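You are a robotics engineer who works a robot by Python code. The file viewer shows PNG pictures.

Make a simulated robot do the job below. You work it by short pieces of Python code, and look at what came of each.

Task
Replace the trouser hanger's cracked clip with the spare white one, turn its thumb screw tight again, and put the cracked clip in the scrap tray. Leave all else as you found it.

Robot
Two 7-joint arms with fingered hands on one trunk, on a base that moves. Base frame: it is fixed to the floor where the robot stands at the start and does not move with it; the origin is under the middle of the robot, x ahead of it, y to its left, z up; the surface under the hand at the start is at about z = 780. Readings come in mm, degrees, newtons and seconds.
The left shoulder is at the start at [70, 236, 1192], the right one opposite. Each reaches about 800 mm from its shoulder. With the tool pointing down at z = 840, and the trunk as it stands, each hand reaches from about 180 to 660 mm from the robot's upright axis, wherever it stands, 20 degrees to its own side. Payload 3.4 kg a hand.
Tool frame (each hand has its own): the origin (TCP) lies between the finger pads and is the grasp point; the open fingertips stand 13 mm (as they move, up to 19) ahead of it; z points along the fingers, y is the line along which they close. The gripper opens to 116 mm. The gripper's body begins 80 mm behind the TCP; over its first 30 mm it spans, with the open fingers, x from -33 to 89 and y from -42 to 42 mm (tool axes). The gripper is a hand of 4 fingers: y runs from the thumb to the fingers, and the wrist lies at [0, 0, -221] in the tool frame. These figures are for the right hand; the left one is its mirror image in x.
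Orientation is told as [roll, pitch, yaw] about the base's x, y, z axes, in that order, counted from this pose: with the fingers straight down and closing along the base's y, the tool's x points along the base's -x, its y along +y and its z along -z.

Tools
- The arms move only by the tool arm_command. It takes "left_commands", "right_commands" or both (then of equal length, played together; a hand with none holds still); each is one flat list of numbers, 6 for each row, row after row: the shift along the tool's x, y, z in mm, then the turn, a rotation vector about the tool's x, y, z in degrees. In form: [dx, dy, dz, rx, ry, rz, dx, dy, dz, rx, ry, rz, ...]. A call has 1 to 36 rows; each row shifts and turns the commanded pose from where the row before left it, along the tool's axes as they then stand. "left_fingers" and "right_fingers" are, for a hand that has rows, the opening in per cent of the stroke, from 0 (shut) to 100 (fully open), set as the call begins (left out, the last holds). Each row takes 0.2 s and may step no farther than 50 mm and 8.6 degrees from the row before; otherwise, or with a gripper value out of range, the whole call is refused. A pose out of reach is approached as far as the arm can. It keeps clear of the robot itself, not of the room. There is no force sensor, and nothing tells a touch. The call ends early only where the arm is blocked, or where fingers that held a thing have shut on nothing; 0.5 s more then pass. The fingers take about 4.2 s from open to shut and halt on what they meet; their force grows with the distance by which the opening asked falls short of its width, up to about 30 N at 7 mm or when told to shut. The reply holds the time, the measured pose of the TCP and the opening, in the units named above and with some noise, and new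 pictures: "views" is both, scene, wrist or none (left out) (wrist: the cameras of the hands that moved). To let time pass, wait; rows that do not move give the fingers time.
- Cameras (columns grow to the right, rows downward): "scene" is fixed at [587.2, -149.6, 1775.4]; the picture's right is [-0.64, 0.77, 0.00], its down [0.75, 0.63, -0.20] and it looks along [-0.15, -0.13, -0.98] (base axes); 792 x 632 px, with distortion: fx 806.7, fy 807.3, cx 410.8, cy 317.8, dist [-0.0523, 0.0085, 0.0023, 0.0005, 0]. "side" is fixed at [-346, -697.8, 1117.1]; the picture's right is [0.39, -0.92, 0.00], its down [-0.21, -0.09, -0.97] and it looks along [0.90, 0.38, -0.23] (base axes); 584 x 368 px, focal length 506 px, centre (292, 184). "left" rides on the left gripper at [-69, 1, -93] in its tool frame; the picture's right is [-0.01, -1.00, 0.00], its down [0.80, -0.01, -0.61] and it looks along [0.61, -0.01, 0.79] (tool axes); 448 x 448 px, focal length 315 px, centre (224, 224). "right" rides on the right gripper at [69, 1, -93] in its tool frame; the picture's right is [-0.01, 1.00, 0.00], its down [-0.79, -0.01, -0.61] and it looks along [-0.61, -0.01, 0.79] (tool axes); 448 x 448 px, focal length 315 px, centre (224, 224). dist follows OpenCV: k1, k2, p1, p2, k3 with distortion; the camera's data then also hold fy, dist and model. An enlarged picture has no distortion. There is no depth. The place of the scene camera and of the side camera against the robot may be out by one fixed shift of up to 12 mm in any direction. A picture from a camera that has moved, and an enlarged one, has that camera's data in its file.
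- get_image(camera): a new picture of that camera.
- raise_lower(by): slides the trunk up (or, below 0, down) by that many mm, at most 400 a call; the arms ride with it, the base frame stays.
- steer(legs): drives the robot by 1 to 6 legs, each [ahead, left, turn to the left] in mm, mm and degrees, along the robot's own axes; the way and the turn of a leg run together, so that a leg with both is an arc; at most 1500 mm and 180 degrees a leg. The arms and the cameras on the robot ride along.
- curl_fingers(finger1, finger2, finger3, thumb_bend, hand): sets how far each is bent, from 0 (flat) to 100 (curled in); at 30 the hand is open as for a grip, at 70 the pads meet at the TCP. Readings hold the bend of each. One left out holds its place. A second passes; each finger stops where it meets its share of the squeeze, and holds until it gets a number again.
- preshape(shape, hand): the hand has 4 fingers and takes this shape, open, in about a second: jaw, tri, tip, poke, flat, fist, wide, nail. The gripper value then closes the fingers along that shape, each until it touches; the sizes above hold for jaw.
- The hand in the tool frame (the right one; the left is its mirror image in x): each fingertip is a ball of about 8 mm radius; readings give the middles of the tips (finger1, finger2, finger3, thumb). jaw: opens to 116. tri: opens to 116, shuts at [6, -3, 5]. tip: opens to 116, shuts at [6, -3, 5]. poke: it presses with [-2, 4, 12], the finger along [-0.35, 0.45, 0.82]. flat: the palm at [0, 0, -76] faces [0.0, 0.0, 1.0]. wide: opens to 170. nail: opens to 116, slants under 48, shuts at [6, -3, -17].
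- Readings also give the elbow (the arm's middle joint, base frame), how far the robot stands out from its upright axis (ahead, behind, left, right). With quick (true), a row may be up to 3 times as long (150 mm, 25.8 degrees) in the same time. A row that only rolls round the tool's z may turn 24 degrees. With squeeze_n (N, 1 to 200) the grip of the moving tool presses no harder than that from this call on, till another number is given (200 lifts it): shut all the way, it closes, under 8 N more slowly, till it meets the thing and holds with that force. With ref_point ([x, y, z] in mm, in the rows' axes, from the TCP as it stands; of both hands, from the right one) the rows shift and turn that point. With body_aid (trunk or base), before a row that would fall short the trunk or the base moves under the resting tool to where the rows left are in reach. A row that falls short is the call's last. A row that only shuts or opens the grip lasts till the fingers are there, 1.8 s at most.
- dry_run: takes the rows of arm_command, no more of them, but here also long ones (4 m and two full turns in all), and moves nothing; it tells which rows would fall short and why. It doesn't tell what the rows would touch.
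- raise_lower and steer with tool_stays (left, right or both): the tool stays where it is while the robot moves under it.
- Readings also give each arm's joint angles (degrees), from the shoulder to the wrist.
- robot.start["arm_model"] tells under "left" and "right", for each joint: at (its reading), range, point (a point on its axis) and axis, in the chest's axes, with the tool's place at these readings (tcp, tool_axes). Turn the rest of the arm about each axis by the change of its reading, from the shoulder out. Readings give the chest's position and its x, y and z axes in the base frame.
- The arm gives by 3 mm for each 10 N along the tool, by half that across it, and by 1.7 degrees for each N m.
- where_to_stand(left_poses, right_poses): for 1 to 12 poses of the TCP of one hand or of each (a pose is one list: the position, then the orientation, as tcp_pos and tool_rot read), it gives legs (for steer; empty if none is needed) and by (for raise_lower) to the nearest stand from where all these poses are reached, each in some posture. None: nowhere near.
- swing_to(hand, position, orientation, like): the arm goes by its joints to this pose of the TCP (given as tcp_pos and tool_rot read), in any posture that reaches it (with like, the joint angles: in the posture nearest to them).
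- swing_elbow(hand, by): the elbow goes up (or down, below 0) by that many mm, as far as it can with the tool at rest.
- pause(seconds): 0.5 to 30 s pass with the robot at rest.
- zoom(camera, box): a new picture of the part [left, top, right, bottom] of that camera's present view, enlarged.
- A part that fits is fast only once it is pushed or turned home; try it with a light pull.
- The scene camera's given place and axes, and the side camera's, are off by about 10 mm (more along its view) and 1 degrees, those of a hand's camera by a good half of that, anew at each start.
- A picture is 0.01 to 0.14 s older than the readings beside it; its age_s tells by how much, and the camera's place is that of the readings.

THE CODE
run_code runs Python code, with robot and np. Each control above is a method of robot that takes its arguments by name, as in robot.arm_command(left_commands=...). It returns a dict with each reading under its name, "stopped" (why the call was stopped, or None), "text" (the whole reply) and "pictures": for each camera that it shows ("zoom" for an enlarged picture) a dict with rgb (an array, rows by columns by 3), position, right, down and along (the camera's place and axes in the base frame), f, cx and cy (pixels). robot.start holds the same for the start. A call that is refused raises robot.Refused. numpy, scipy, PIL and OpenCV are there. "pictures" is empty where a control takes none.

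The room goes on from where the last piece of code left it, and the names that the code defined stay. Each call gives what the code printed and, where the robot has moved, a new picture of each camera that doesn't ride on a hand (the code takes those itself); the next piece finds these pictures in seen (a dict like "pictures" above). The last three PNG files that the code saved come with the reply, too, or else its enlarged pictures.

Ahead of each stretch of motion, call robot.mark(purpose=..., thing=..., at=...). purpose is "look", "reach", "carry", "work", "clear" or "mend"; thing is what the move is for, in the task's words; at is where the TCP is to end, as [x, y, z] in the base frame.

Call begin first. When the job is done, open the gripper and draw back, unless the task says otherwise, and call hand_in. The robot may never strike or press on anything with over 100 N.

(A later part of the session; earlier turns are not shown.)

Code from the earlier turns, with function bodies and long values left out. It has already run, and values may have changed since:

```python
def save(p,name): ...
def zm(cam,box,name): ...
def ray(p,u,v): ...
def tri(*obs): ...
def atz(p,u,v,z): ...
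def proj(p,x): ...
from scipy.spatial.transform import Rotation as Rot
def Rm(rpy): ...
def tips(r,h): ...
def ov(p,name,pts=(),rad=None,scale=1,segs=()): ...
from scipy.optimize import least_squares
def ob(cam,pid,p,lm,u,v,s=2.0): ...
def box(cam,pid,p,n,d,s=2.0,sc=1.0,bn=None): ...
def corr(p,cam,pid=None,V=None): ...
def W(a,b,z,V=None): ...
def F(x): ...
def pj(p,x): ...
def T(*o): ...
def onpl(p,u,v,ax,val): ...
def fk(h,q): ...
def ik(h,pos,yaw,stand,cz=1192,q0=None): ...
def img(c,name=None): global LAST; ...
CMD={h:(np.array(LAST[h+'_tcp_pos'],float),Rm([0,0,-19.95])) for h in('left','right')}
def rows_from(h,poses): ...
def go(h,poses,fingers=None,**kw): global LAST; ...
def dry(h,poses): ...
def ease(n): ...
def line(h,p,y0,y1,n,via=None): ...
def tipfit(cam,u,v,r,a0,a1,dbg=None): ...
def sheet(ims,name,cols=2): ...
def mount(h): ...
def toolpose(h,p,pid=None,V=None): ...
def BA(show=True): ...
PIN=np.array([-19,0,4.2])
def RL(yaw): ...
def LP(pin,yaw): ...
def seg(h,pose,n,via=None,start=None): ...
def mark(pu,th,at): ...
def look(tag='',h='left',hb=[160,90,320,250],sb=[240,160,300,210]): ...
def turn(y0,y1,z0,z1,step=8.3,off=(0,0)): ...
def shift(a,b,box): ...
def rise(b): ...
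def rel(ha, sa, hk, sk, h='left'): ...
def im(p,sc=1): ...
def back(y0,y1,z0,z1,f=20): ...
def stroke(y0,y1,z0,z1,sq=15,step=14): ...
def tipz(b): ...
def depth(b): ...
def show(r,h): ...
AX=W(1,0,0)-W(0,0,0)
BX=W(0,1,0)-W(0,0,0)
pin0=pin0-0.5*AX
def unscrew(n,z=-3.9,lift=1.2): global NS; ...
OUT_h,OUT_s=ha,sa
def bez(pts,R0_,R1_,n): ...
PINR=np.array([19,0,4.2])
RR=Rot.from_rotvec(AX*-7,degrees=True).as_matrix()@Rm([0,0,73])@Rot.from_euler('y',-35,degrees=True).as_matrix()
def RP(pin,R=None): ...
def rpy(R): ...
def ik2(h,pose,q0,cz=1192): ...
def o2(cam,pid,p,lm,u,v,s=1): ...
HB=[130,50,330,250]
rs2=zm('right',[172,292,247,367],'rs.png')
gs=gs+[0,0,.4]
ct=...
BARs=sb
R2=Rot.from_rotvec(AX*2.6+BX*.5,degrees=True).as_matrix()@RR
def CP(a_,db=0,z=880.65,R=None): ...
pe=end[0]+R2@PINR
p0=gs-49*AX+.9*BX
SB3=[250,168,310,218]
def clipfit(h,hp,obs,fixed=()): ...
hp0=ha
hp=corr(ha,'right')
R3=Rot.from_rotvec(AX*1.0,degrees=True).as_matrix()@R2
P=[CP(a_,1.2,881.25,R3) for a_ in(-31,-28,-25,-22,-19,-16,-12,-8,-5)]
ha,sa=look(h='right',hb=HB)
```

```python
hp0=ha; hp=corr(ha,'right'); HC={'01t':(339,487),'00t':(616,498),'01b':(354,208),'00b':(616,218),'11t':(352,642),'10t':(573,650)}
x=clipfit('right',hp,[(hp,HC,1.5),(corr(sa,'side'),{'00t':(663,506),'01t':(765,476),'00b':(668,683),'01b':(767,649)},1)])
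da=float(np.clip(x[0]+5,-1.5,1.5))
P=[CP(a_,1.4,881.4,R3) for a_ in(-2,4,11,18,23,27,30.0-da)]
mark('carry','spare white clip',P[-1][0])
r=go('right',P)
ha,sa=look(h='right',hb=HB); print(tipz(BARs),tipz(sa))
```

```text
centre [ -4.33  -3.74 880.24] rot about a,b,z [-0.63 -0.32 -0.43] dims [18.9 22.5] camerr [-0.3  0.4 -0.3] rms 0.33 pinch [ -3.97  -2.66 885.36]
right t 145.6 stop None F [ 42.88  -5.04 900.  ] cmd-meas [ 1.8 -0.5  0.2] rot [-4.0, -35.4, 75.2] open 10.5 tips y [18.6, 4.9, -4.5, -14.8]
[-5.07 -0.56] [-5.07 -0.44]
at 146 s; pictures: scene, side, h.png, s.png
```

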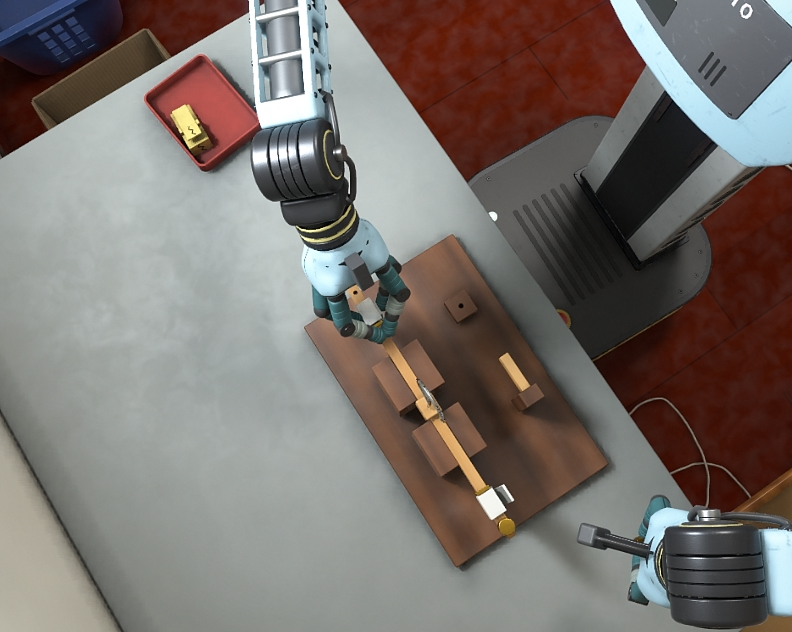

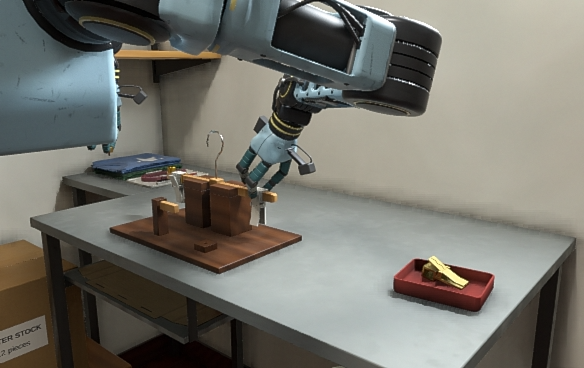

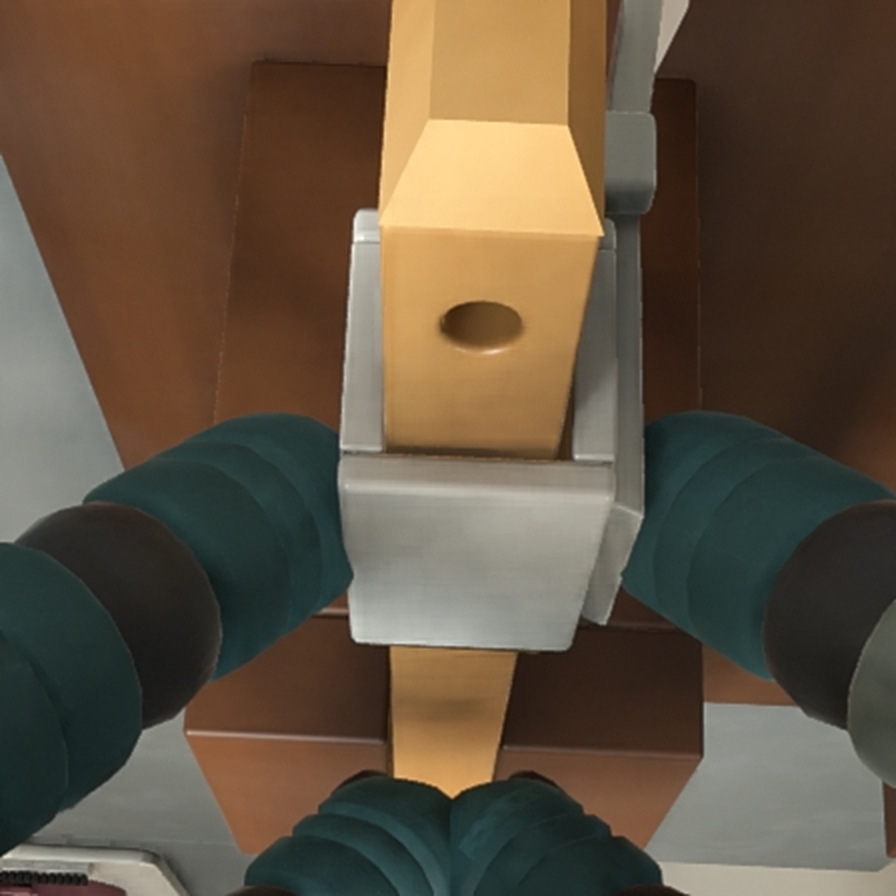

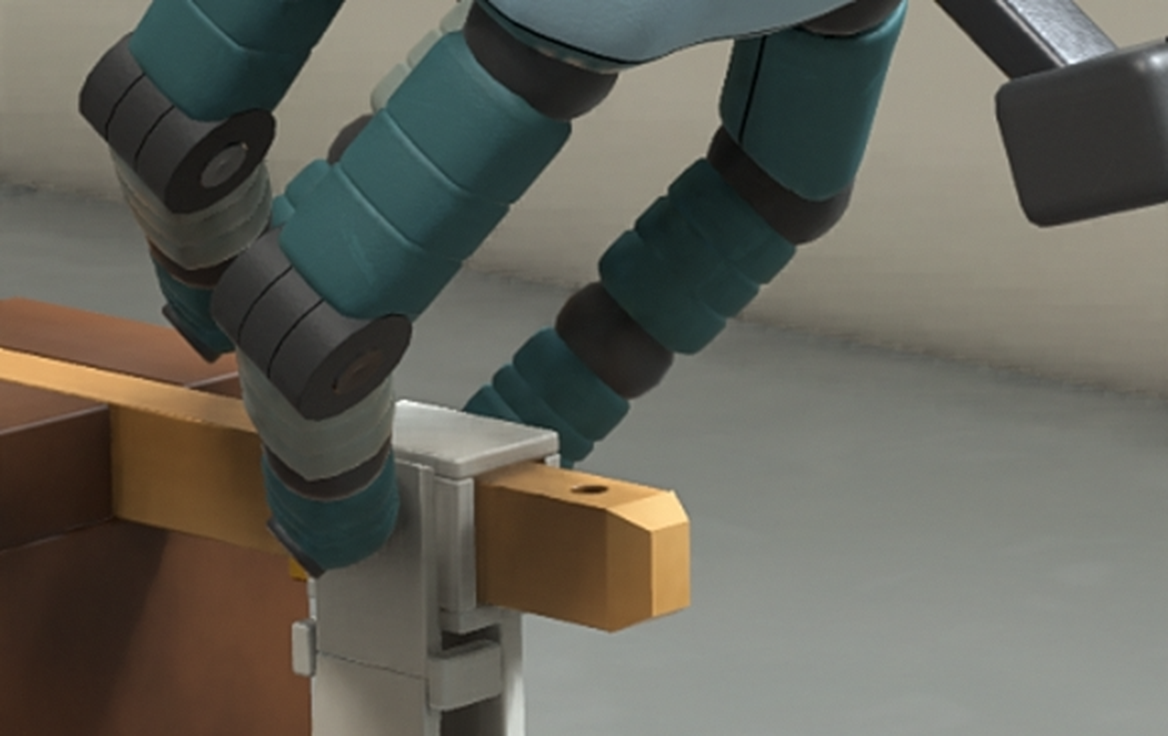

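```python
mark('clear','spare white clip',CMD['right'][0])
r=go('right',[CMD['right']],fingers=48)
ha,sa=look(h='right',hb=HB); print(tipz(sa)); show(r,'left')
# where the screw's tip sits in the left hand, from the pictures taken as it came out
a=corr(OUT_h,'left','l4'); b=corr(OUT_s,'side'); tp,tR=toolpose('left',OUT_h,'l4')
kt=tri((a,453/2,424/2),(b,598/2,205/2)); print('knob top',F(kt[0]),kt[1],'in tool',tR.T@(kt[0]-tp))
tipw=onpl(b,598/2,356/2,1,F(kt[0])[1]); print('tip',tipw)
c=corr(rs2,'right'); print('axis lean, right cam',onpl(c,471/2,280/2,0,388)-onpl(c,447/2,533/2,0,388))
```

```text
right t 147.0 stop None F [ 42.72  -4.88 900.2 ] cmd-meas [ 1.7 -0.3  0. ] rot [-4.1, -35.5, 75.2] open 56.6 tips y [36.6, 35.8, -35.1, -36.4]
[-4.02 -0.11]
left t 147.0 stop None F [ 401.92 -110.23  951.7 ] cmd-meas [-0.5 -1.7  3.3] rot [-0.2, 8.1, -66.2] open 11.7 tips y [12.1, 5.1, -4.7, -15.2]
knob top [ 3.490e+00 -8.100e-01  9.243e+02] [0.2, 0.2] in tool [-18.46130586  -0.85524672   1.7072223 ]
tip [ 4.100e+00 -8.000e-01  9.049e+02]
axis lean, right cam [  0.    0.5 -19.3]
at 147 s; pictures: scene, side, h.png, s.png
```

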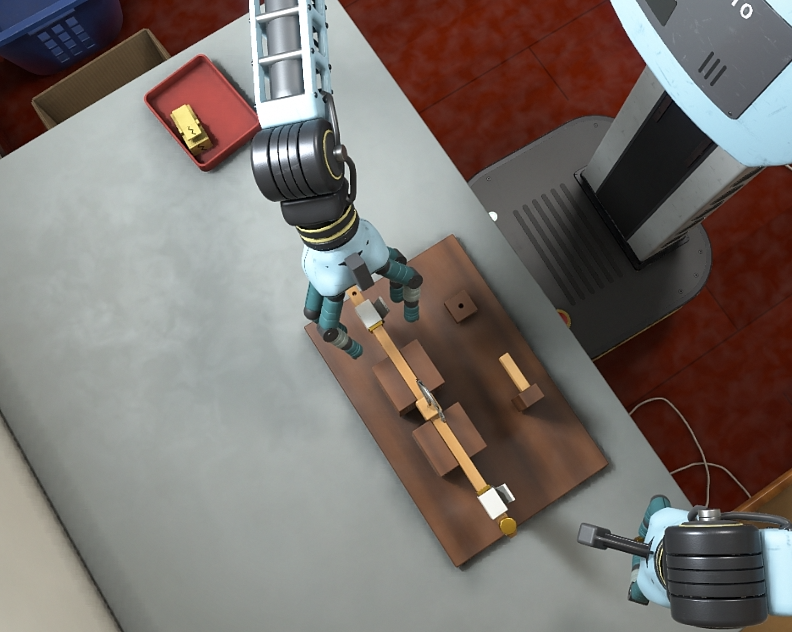

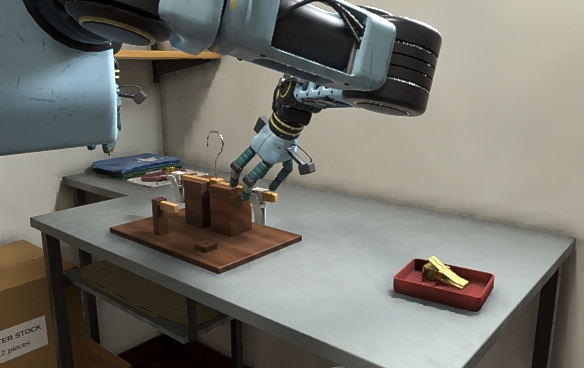

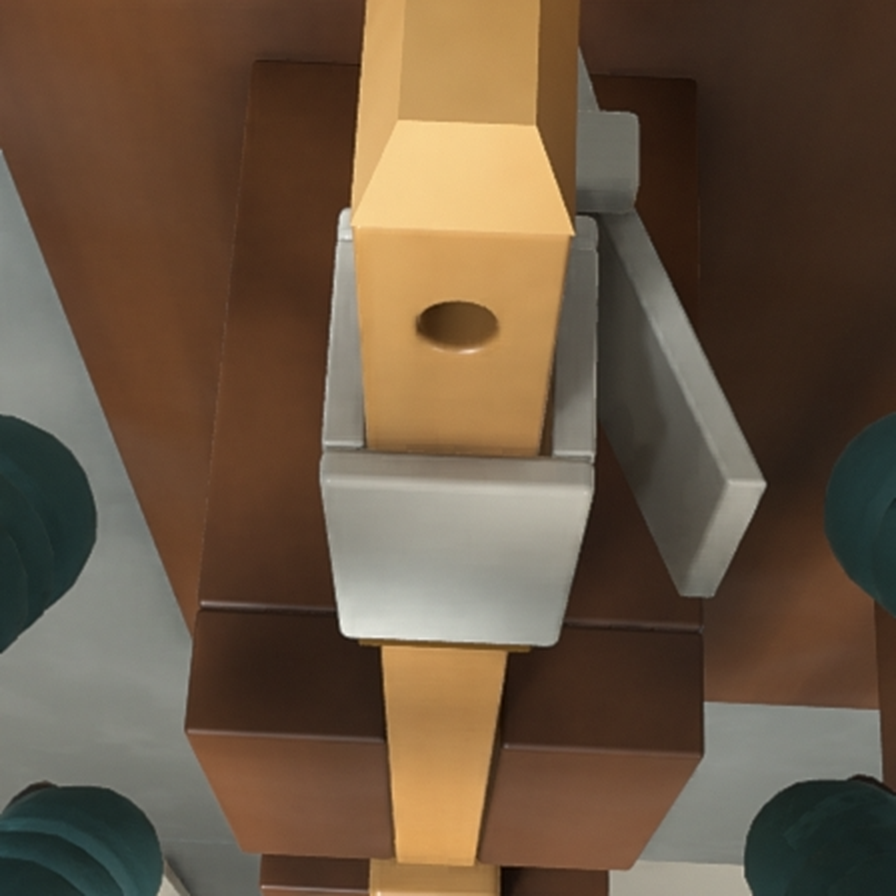

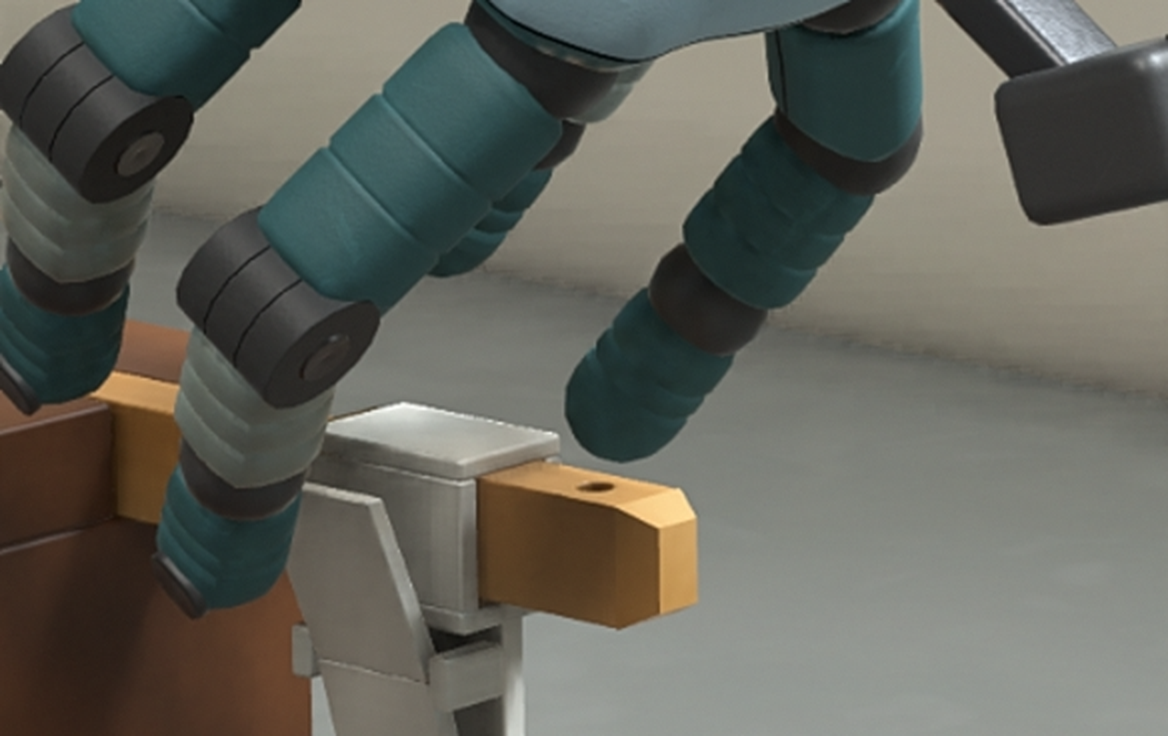

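```python
TIPL=tR.T@(W(4.1,-.8,904.7)-tp); print(TIPL)
def TP(x,yaw=-66): return (np.array(x,float)-RL(yaw)@TIPL,RL(yaw))
eL=TP(W(3.05,-2.7,896.5)); p0,Rl=CMD['left']
n=21
PL=bez([p0,W(130,-135,960),W(15,-170,965),eL[0]+[0,0,45],eL[0]],Rl,Rl,n)
pr0=CMD['right'][0]
PR=bez([pr0,pr0+[0,0,55]-10*AX,pr0+[0,0,50]-215*AX],R3,R3,11); PR+=[PR[-1]]*(n-11)
for h,Q in(('left',PL),('right',PR)):
    rw=np.array(rows_from(h,Q)).reshape(-1,6); print(np.linalg.norm(rw[:,:3],axis=1).round(0)); print([F(p).round(0).tolist() for p,R in Q])
print(robot.dry_run(left_commands=rows_from('left',PL),right_commands=rows_from('right',PR))['text'])
```

```text
[-20.79731218  -0.34696923  21.17021332]
[27. 50. 45. 41. 37. 32. 29. 25. 22. 19. 17. 16. 15. 14. 14. 13. 12. 11.
 10.  9.  4.]
[[374.0, -113.0, 956.0], [324.0, -118.0, 956.0], [279.0, -122.0, 957.0], [239.0, -126.0, 958.0], [202.0, -128.0, 959.0], [170.0, -129.0, 960.0], [141.0, -127.0, 960.0], [116.0, -124.0, 961.0], [95.0, -120.0, 961.0], [76.0, -113.0, 961.0], [61.0, -104.0, 960.0], [49.0, -94.0, 959.0], [39.0, -83.0, 957.0], [31.0, -71.0, 955.0], [25.0, -59.0, 952.0], [21.0, -47.0, 949.0], [19.0, -36.0, 944.0], [17.0, -26.0, 939.0], [17.0, -19.0, 932.0], [17.0, -15.0, 925.0], [17.0, -14.0, 920.0]]
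[ 6. 11. 13. 16. 19. 22. 26. 29. 33. 37. 20.  0.  0.  0.  0.  0.  0.  0.
  0.  0.  0.]
[[41.0, -3.0, 906.0], [36.0, -3.0, 915.0], [26.0, -3.0, 924.0], [12.0, -3.0, 931.0], [-6.0, -3.0, 938.0], [-27.0, -3.0, 943.0], [-52.0, -3.0, 946.0], [-82.0, -3.0, 949.0], [-115.0, -3.0, 950.0], [-152.0, -3.0, 951.0], [-172.0, -3.0, 950.0], [-172.0, -3.0, 950.0], [-172.0, -3.0, 950.0], [-172.0, -3.0, 950.0], [-172.0, -3.0, 950.0], [-172.0, -3.0, 950.0], [-172.0, -3.0, 950.0], [-172.0, -3.0, 950.0], [-172.0, -3.0, 950.0], [-172.0, -3.0, 950.0], [-172.0, -3.0, 950.0]]
every row is in reach
left fingertips at the last pose, as now bent (base frame): [[488.0, -303.0, 914.0], [467.0, -271.0, 918.0], [458.0, -275.0, 918.0], [464.0, -313.0, 913.0]]
right fingertips at the last pose, as now bent (base frame): [[386.0, -476.0, 933.0], [395.0, -446.0, 954.0], [464.0, -467.0, 959.0], [456.0, -497.0, 938.0]]
at 147 s; pictures: scene, side
```

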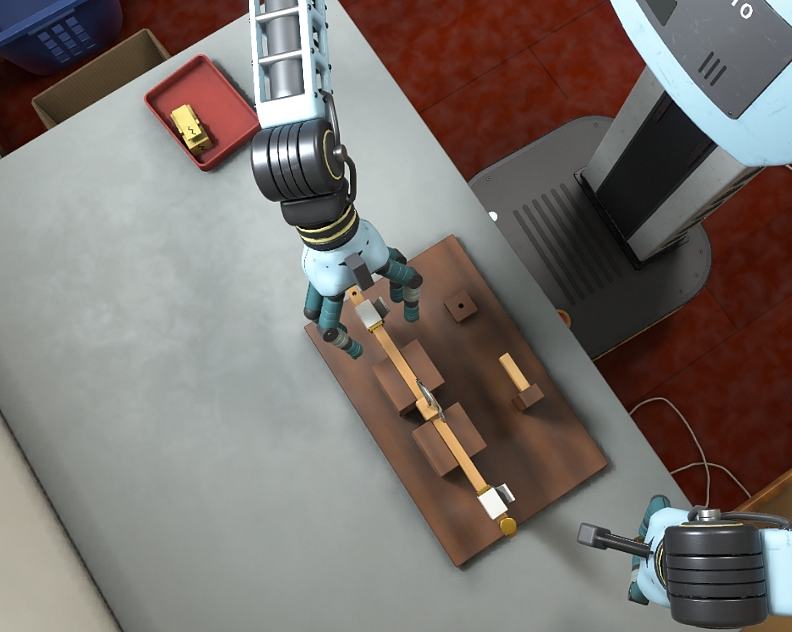

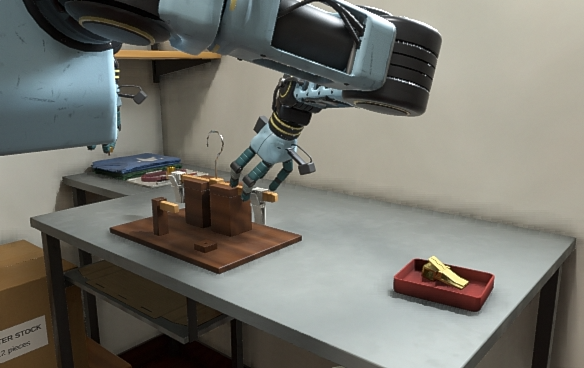

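```python
PL=bez([p0,W(330,-125,958),W(20,-215,965),eL[0]+[0,0,45],eL[0]],Rl,Rl,n)
rw=np.array(rows_from('left',PL)).reshape(-1,6); print([F(p).round(0).tolist() for p,R in PL])
assert np.linalg.norm(rw[:,:3],axis=1).max()<50 and all(F(p)[1]<-105 for p,R in PL if 110<F(p)[0]<260)
mark('carry','thumb screw',PL[-1][0])
r=robot.arm_command(left_commands=rows_from('left',PL),right_commands=rows_from('right',PR)); LAST=r
if not r['stopped']: CMD['left']=PL[-1]; CMD['right']=PR[-1]
show(r,'left'); show(r,'right')
rf=img('right'); u,v=proj(corr(rf,'right'),W(3,-2.7,896)); RB=[int(u-37),int(v-37),int(u+38),int(v+38)]
def look3():
    a,b=look(); c=zm('right',RB,'r.png'); ov(c,'r.png',scale=2); return a,b,c
ha,sa,ra=look3()
```

```text
[[392.0, -112.0, 955.0], [372.0, -117.0, 956.0], [347.0, -122.0, 957.0], [318.0, -127.0, 958.0], [287.0, -132.0, 958.0], [255.0, -135.0, 959.0], [222.0, -136.0, 960.0], [191.0, -136.0, 960.0], [161.0, -132.0, 960.0], [133.0, -127.0, 960.0], [108.0, -119.0, 960.0], [86.0, -109.0, 959.0], [67.0, -97.0, 957.0], [51.0, -83.0, 955.0], [38.0, -69.0, 952.0], [29.0, -55.0, 949.0], [23.0, -41.0, 944.0], [19.0, -29.0, 939.0], [17.0, -20.0, 932.0], [17.0, -15.0, 925.0], [17.0, -14.0, 920.0]]
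left t 152.5 stop None F [ 17.64 -15.4  920.9 ] cmd-meas [ 1.  -1.4 -0.5] rot [-0.1, 8.1, -66.2] open 11.7 tips y [12.1, 5.1, -4.7, -14.7]
right t 152.5 stop None F [-169.9    -4.17  949.8 ] cmd-meas [ 0.4 -2.4  0.4] rot [-3.9, -35.6, 75.2] open 55.8 tips y [36.5, 35.8, -35.1, -36.4]
at 153 s; pictures: scene, side, h.png, s.png, r.png
```

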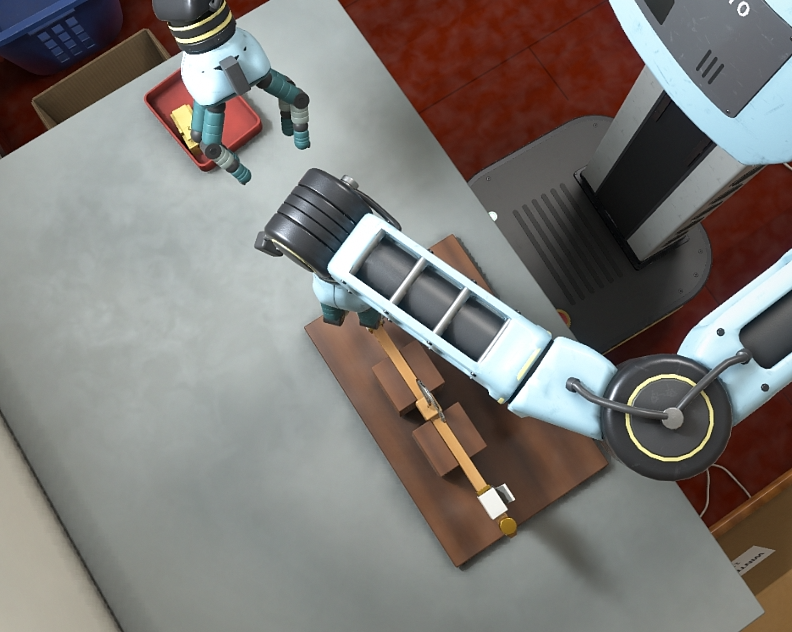

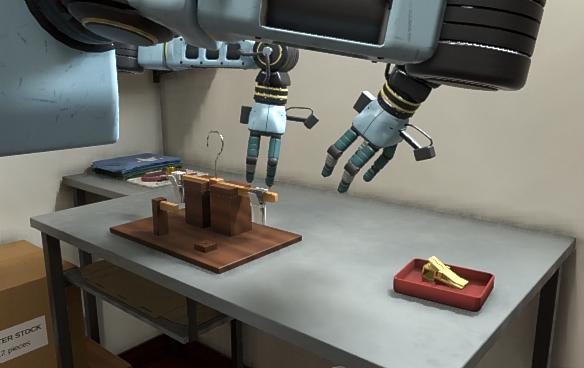

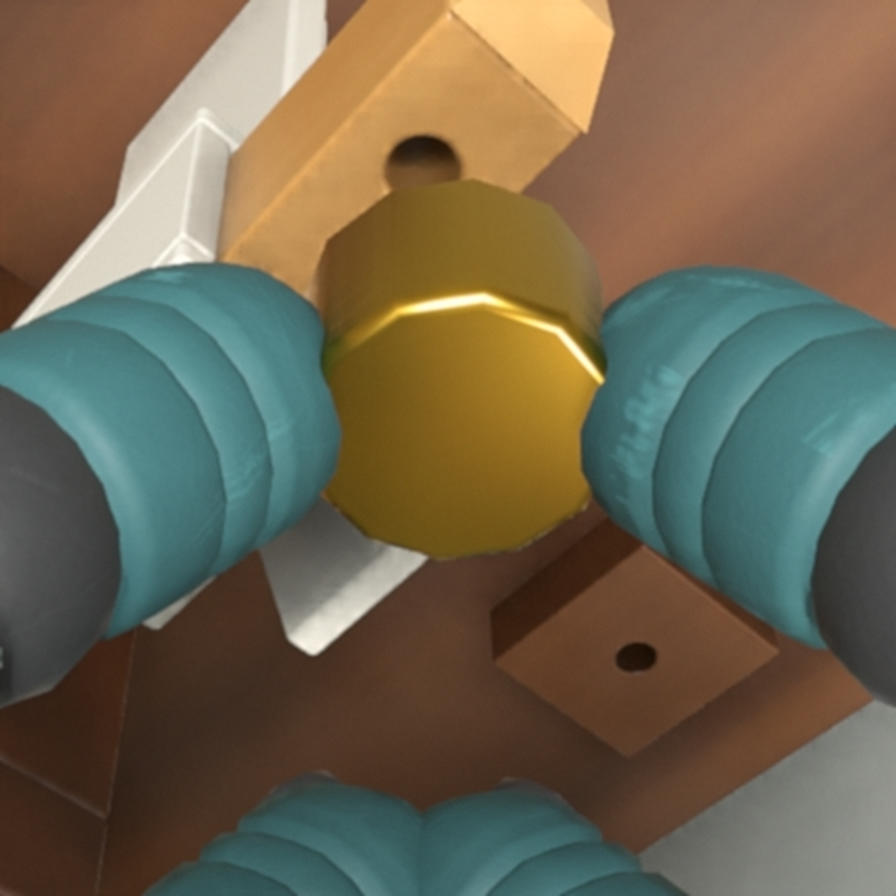

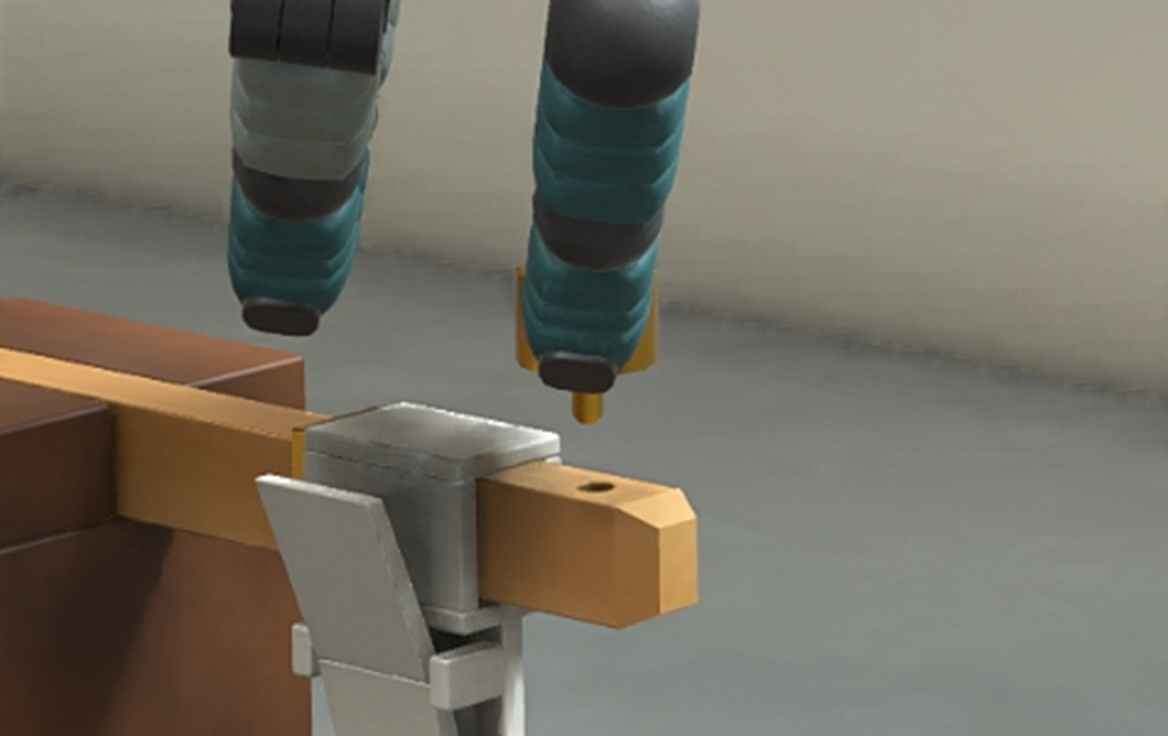

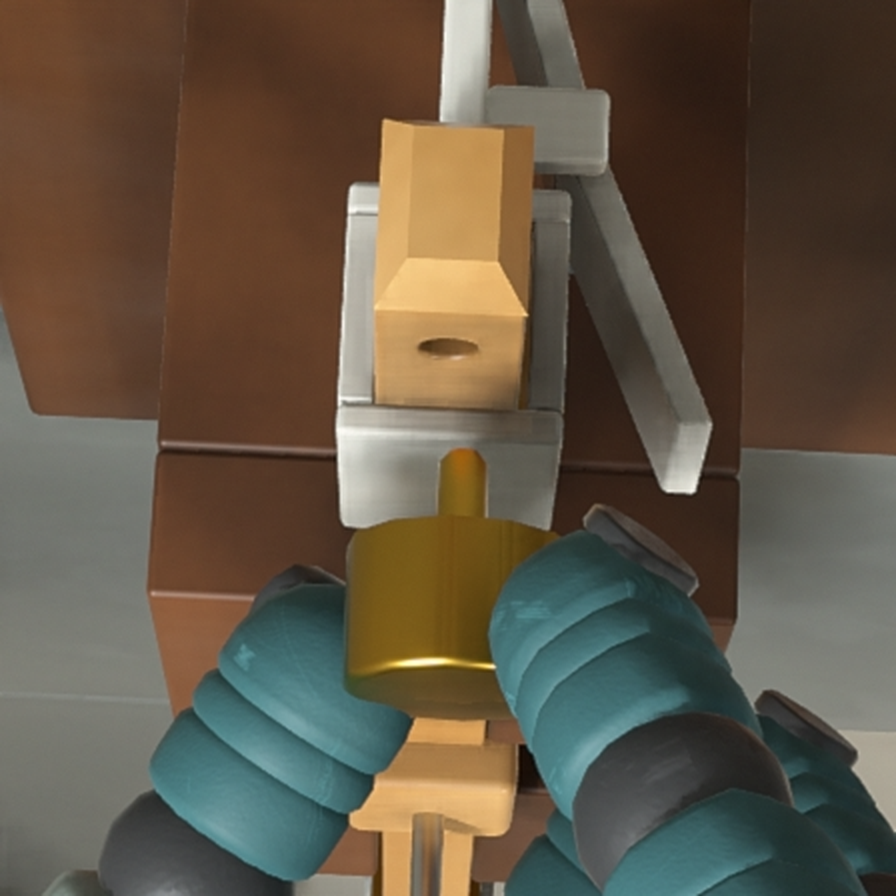

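```python
def T2(s,r_): 
    x,e=tri((corr(sa,'side'),s[0]/2,s[1]/2),(corr(ra,'right'),r_[0]/2,r_[1]/2)); return F(x)
hole=T2((596,486),(449,347)); tip=T2((588,422),(463,452)); top=T2((587,270),(460,686)); print(hole,tip,top,tip-hole,top-tip)
cr=corr(ra,'right'); print('bar top edge',onpl(cr,374/2,307/2,0,-5.6)-onpl(cr,528/2,315/2,0,-5.6))
```

```text
[  3.15  -2.28 887.8 ] [  3.12  -3.73 896.5 ] [  2.41  -4.35 916.1 ] [-0.03 -1.45  8.7 ] [-0.71 -0.62 19.6 ]
bar top edge [ 0.  12.1 -0.1]
at 153 s; pictures: none, as the robot has not moved
```

```python
LEAN=Rot.from_rotvec(1.8*AX-1.8*BX,degrees=True).as_matrix()
def TP(x,yaw=-66):
    R=Rot.from_euler('z',yaw+66,degrees=True).as_matrix()@LEAN@RL(-66); return (np.array(x,float)-R@TIPL,R)
tc=W(3.05,-2.7+1.3,896.5-7.2)
mark('carry','thumb screw',TP(tc)[0])
r=go('left',seg('left',TP(tc),3))
ha,sa,ra=look3()
```

```text
left t 153.5 stop None F [ 16.8 -12.  913. ] cmd-meas [0.2 0.5 0.1] rot [-2.7, 8.1, -66.6] open 11.7 tips y [12.1, 5.1, -4.7, -14.7]
at 153 s; pictures: scene, side, h.png, s.png, r.png
```

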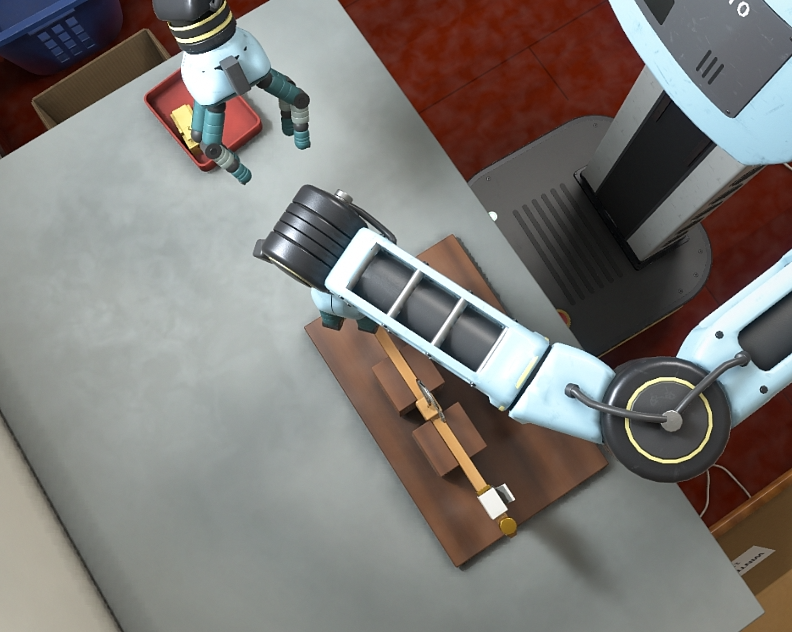

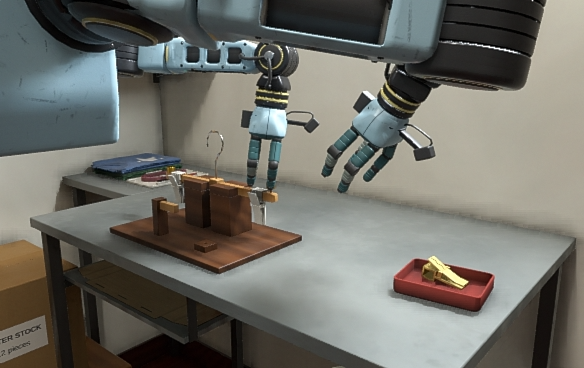

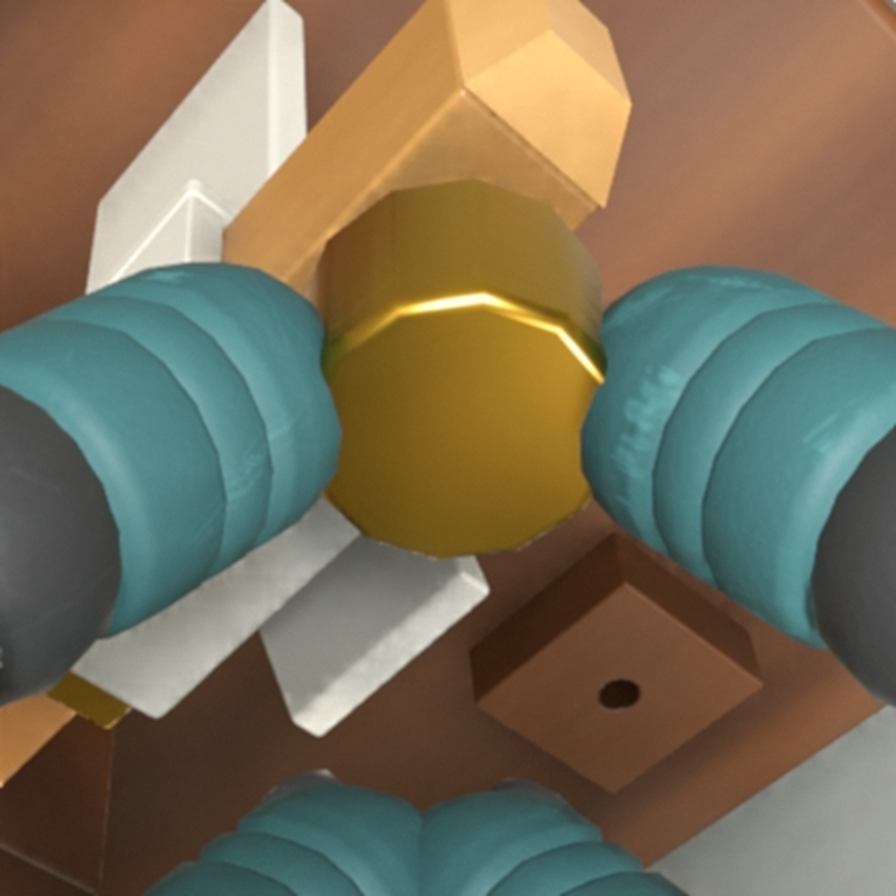

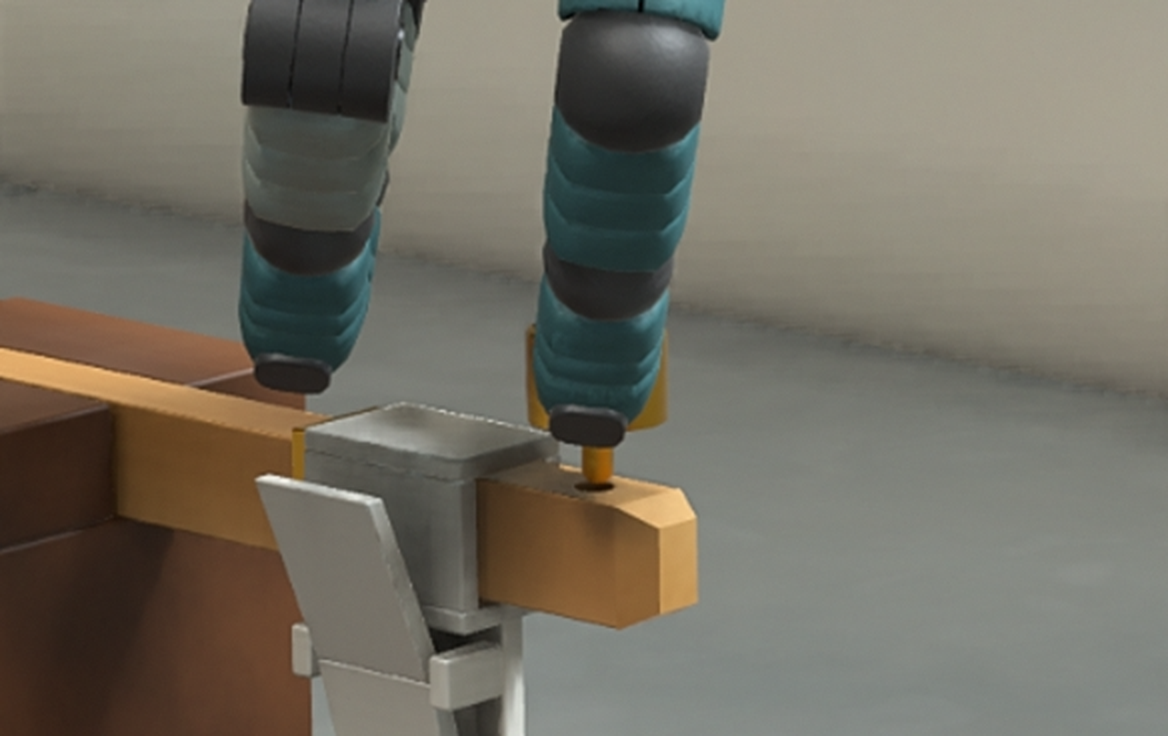

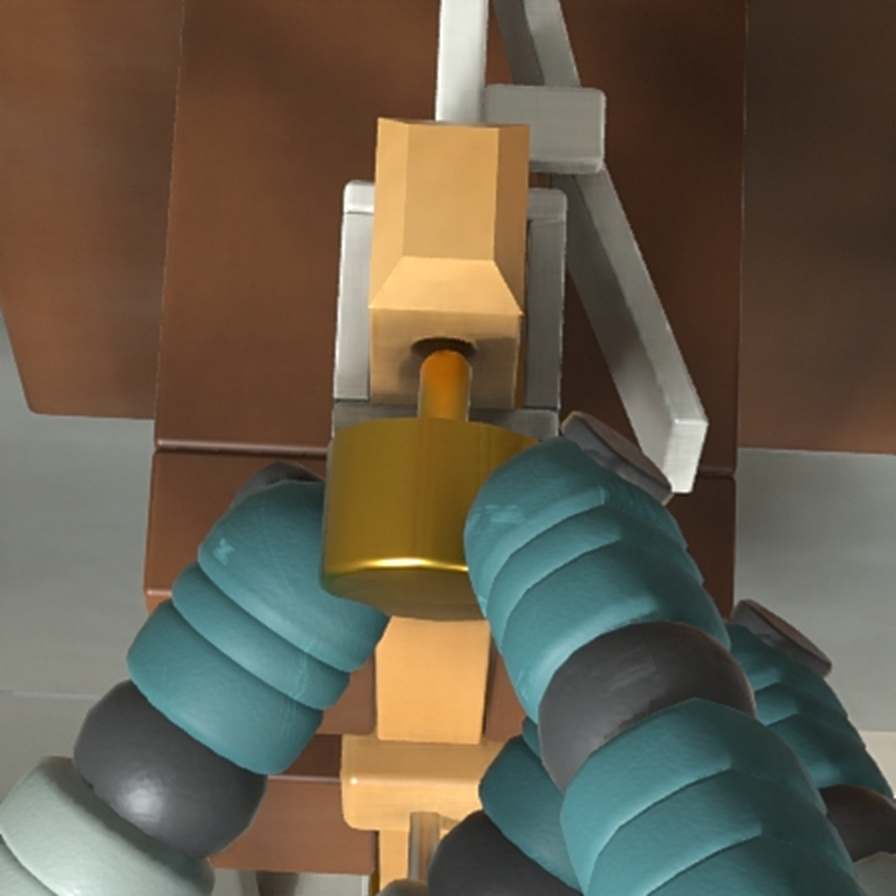

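```python
RREF=ra; rest=tipz(sa)
tc=tc+0.2*AX+0.1*BX+[0,0,-7.2]
mark('carry','thumb screw',TP(tc)[0])
r=go('left',seg('left',TP(tc),5))
ha,sa,ra=look3(); print(rest,tipz(sa))
```

```text
left t 154.7 stop None F [ 15.84 -11.71 905.  ] cmd-meas [0.3 1.7 0.9] rot [-2.7, 8.2, -66.6] open 11.7 tips y [12.1, 5.1, -4.7, -14.7]
[-4.19 -0.08] [-4.25 -0.15]
at 156 s; pictures: scene, side, h.png, s.png, r.png
```

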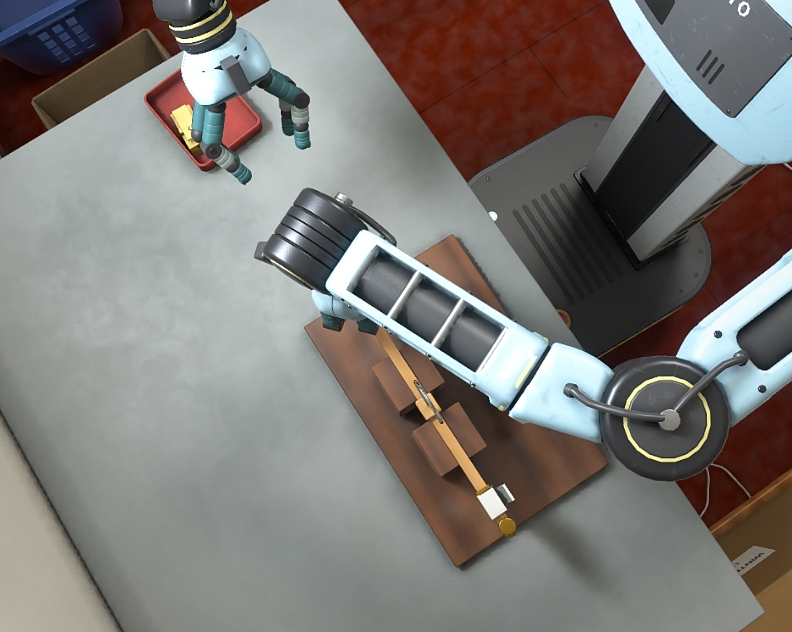

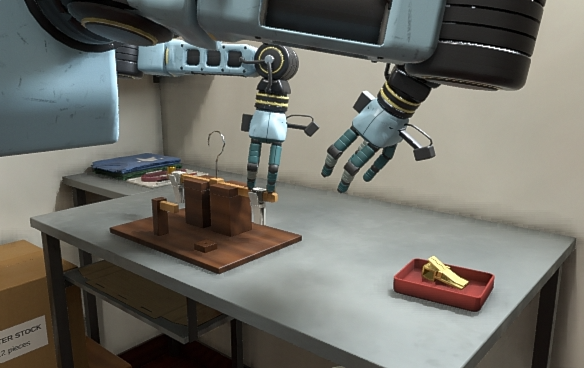

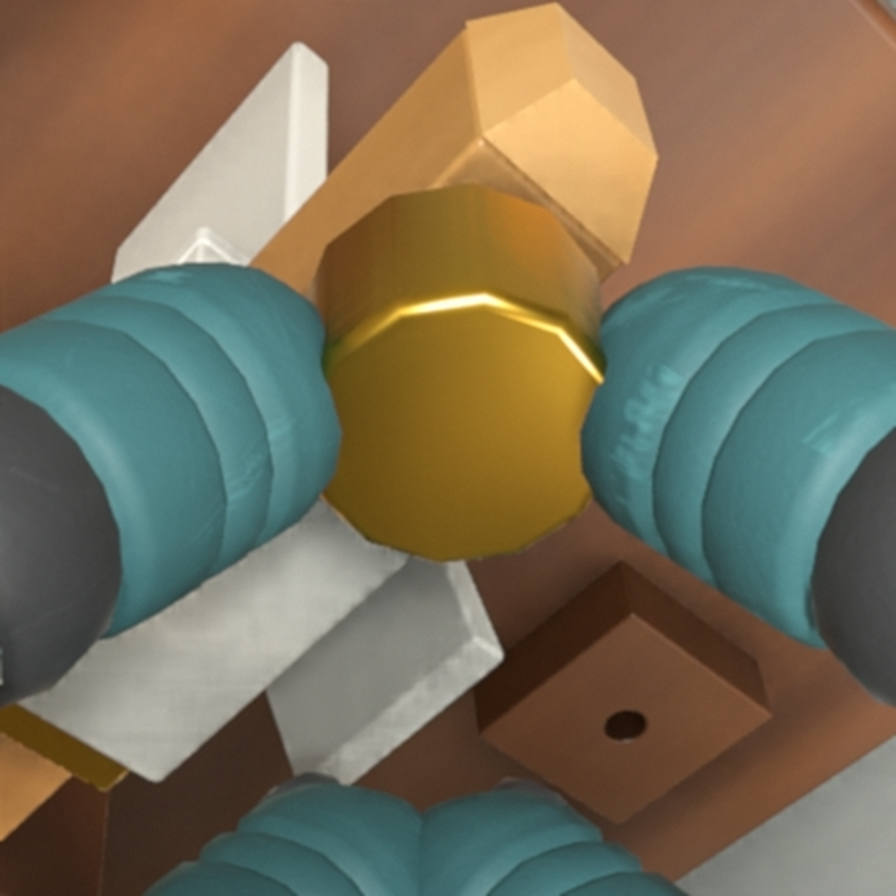

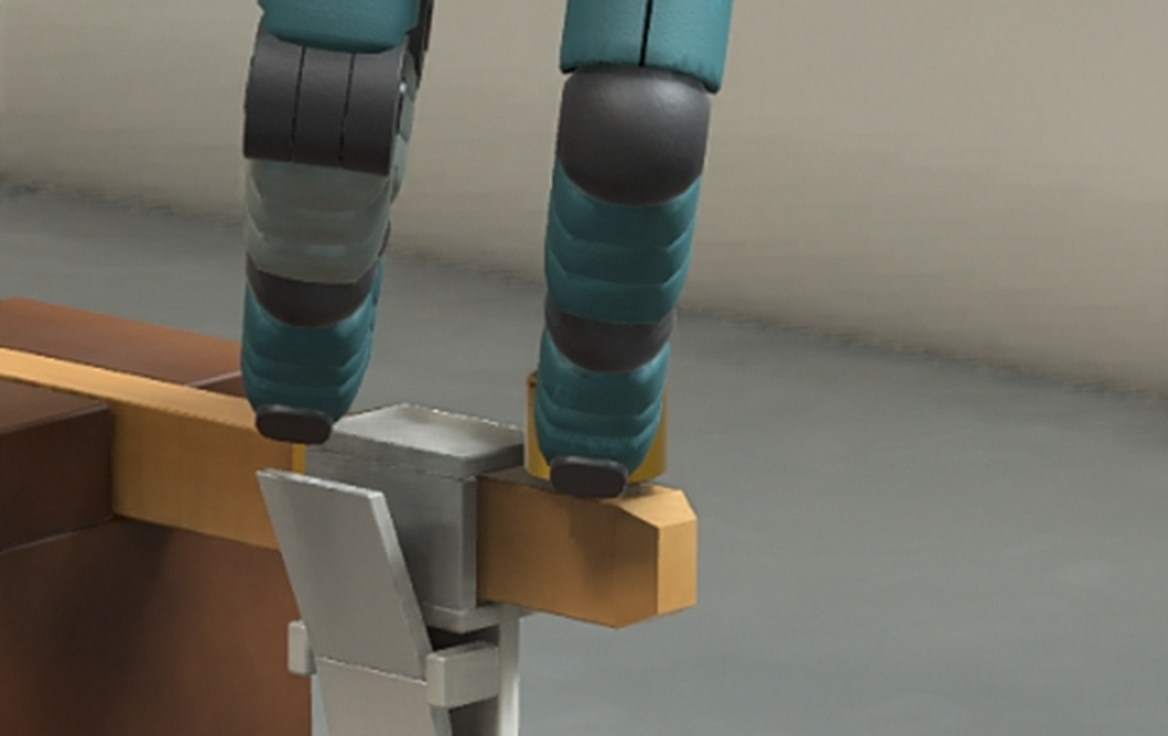

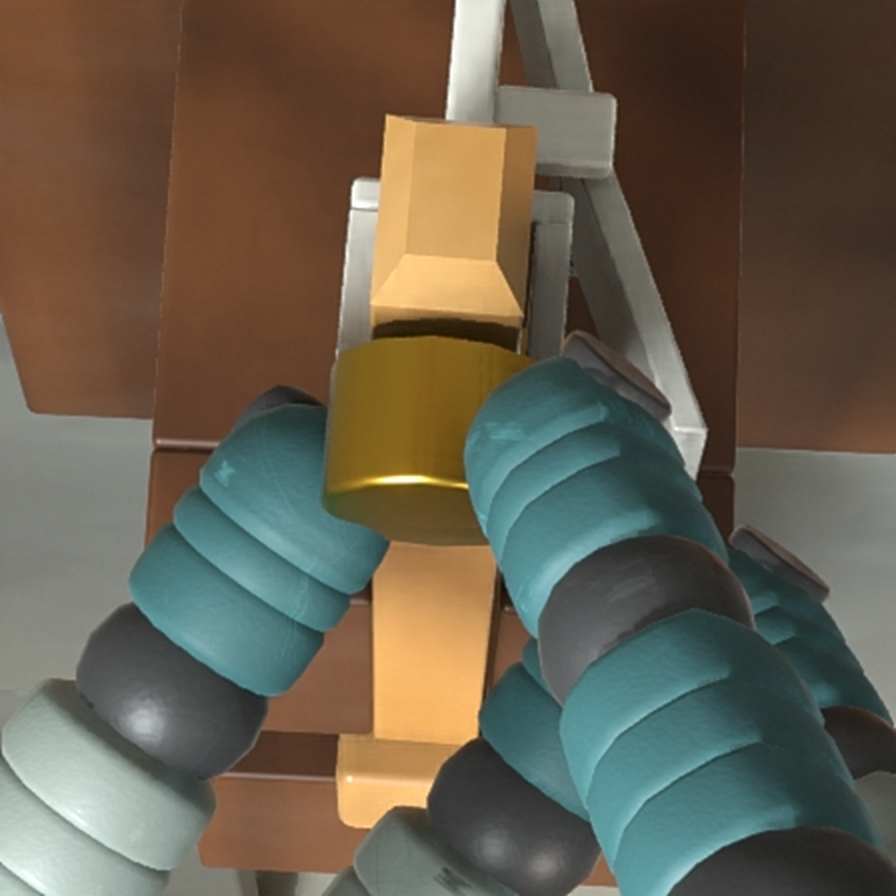

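```python
print('old pin0',F(pin0),'pinch cmd now',F(CMD['left'][0]+CMD['left'][1]@PIN))
P=[]
for t in ease(11):
    LEAN=Rot.from_rotvec((1.8*AX-1.8*BX)*(1-.4*t),degrees=True).as_matrix(); P.append(TP(tc+[0,0,-.5*t],-66-82*t))
mark('work','thumb screw',P[-1][0])
r=go('left',P)
ha,sa,ra=look3(); rise(sa)
```

```text
old pin0 [3.0200e+00 4.0000e-01 9.0214e+02] pinch cmd now [ 3.5700e+00 -1.2000e-01  8.9912e+02]
left t 158.2 stop None F [ 16.38  10.19 904.  ] cmd-meas [ 0.7 -0.6  1.4] rot [-1.9, 7.9, -148.6] open 11.7 tips y [12.1, 5.1, -4.7, -14.7]
knob [-4.53  1.78] bar tip [-4.64 -0.03] rise 1.81
at 158 s; pictures: scene, side, h.png, s.png, r.png
```

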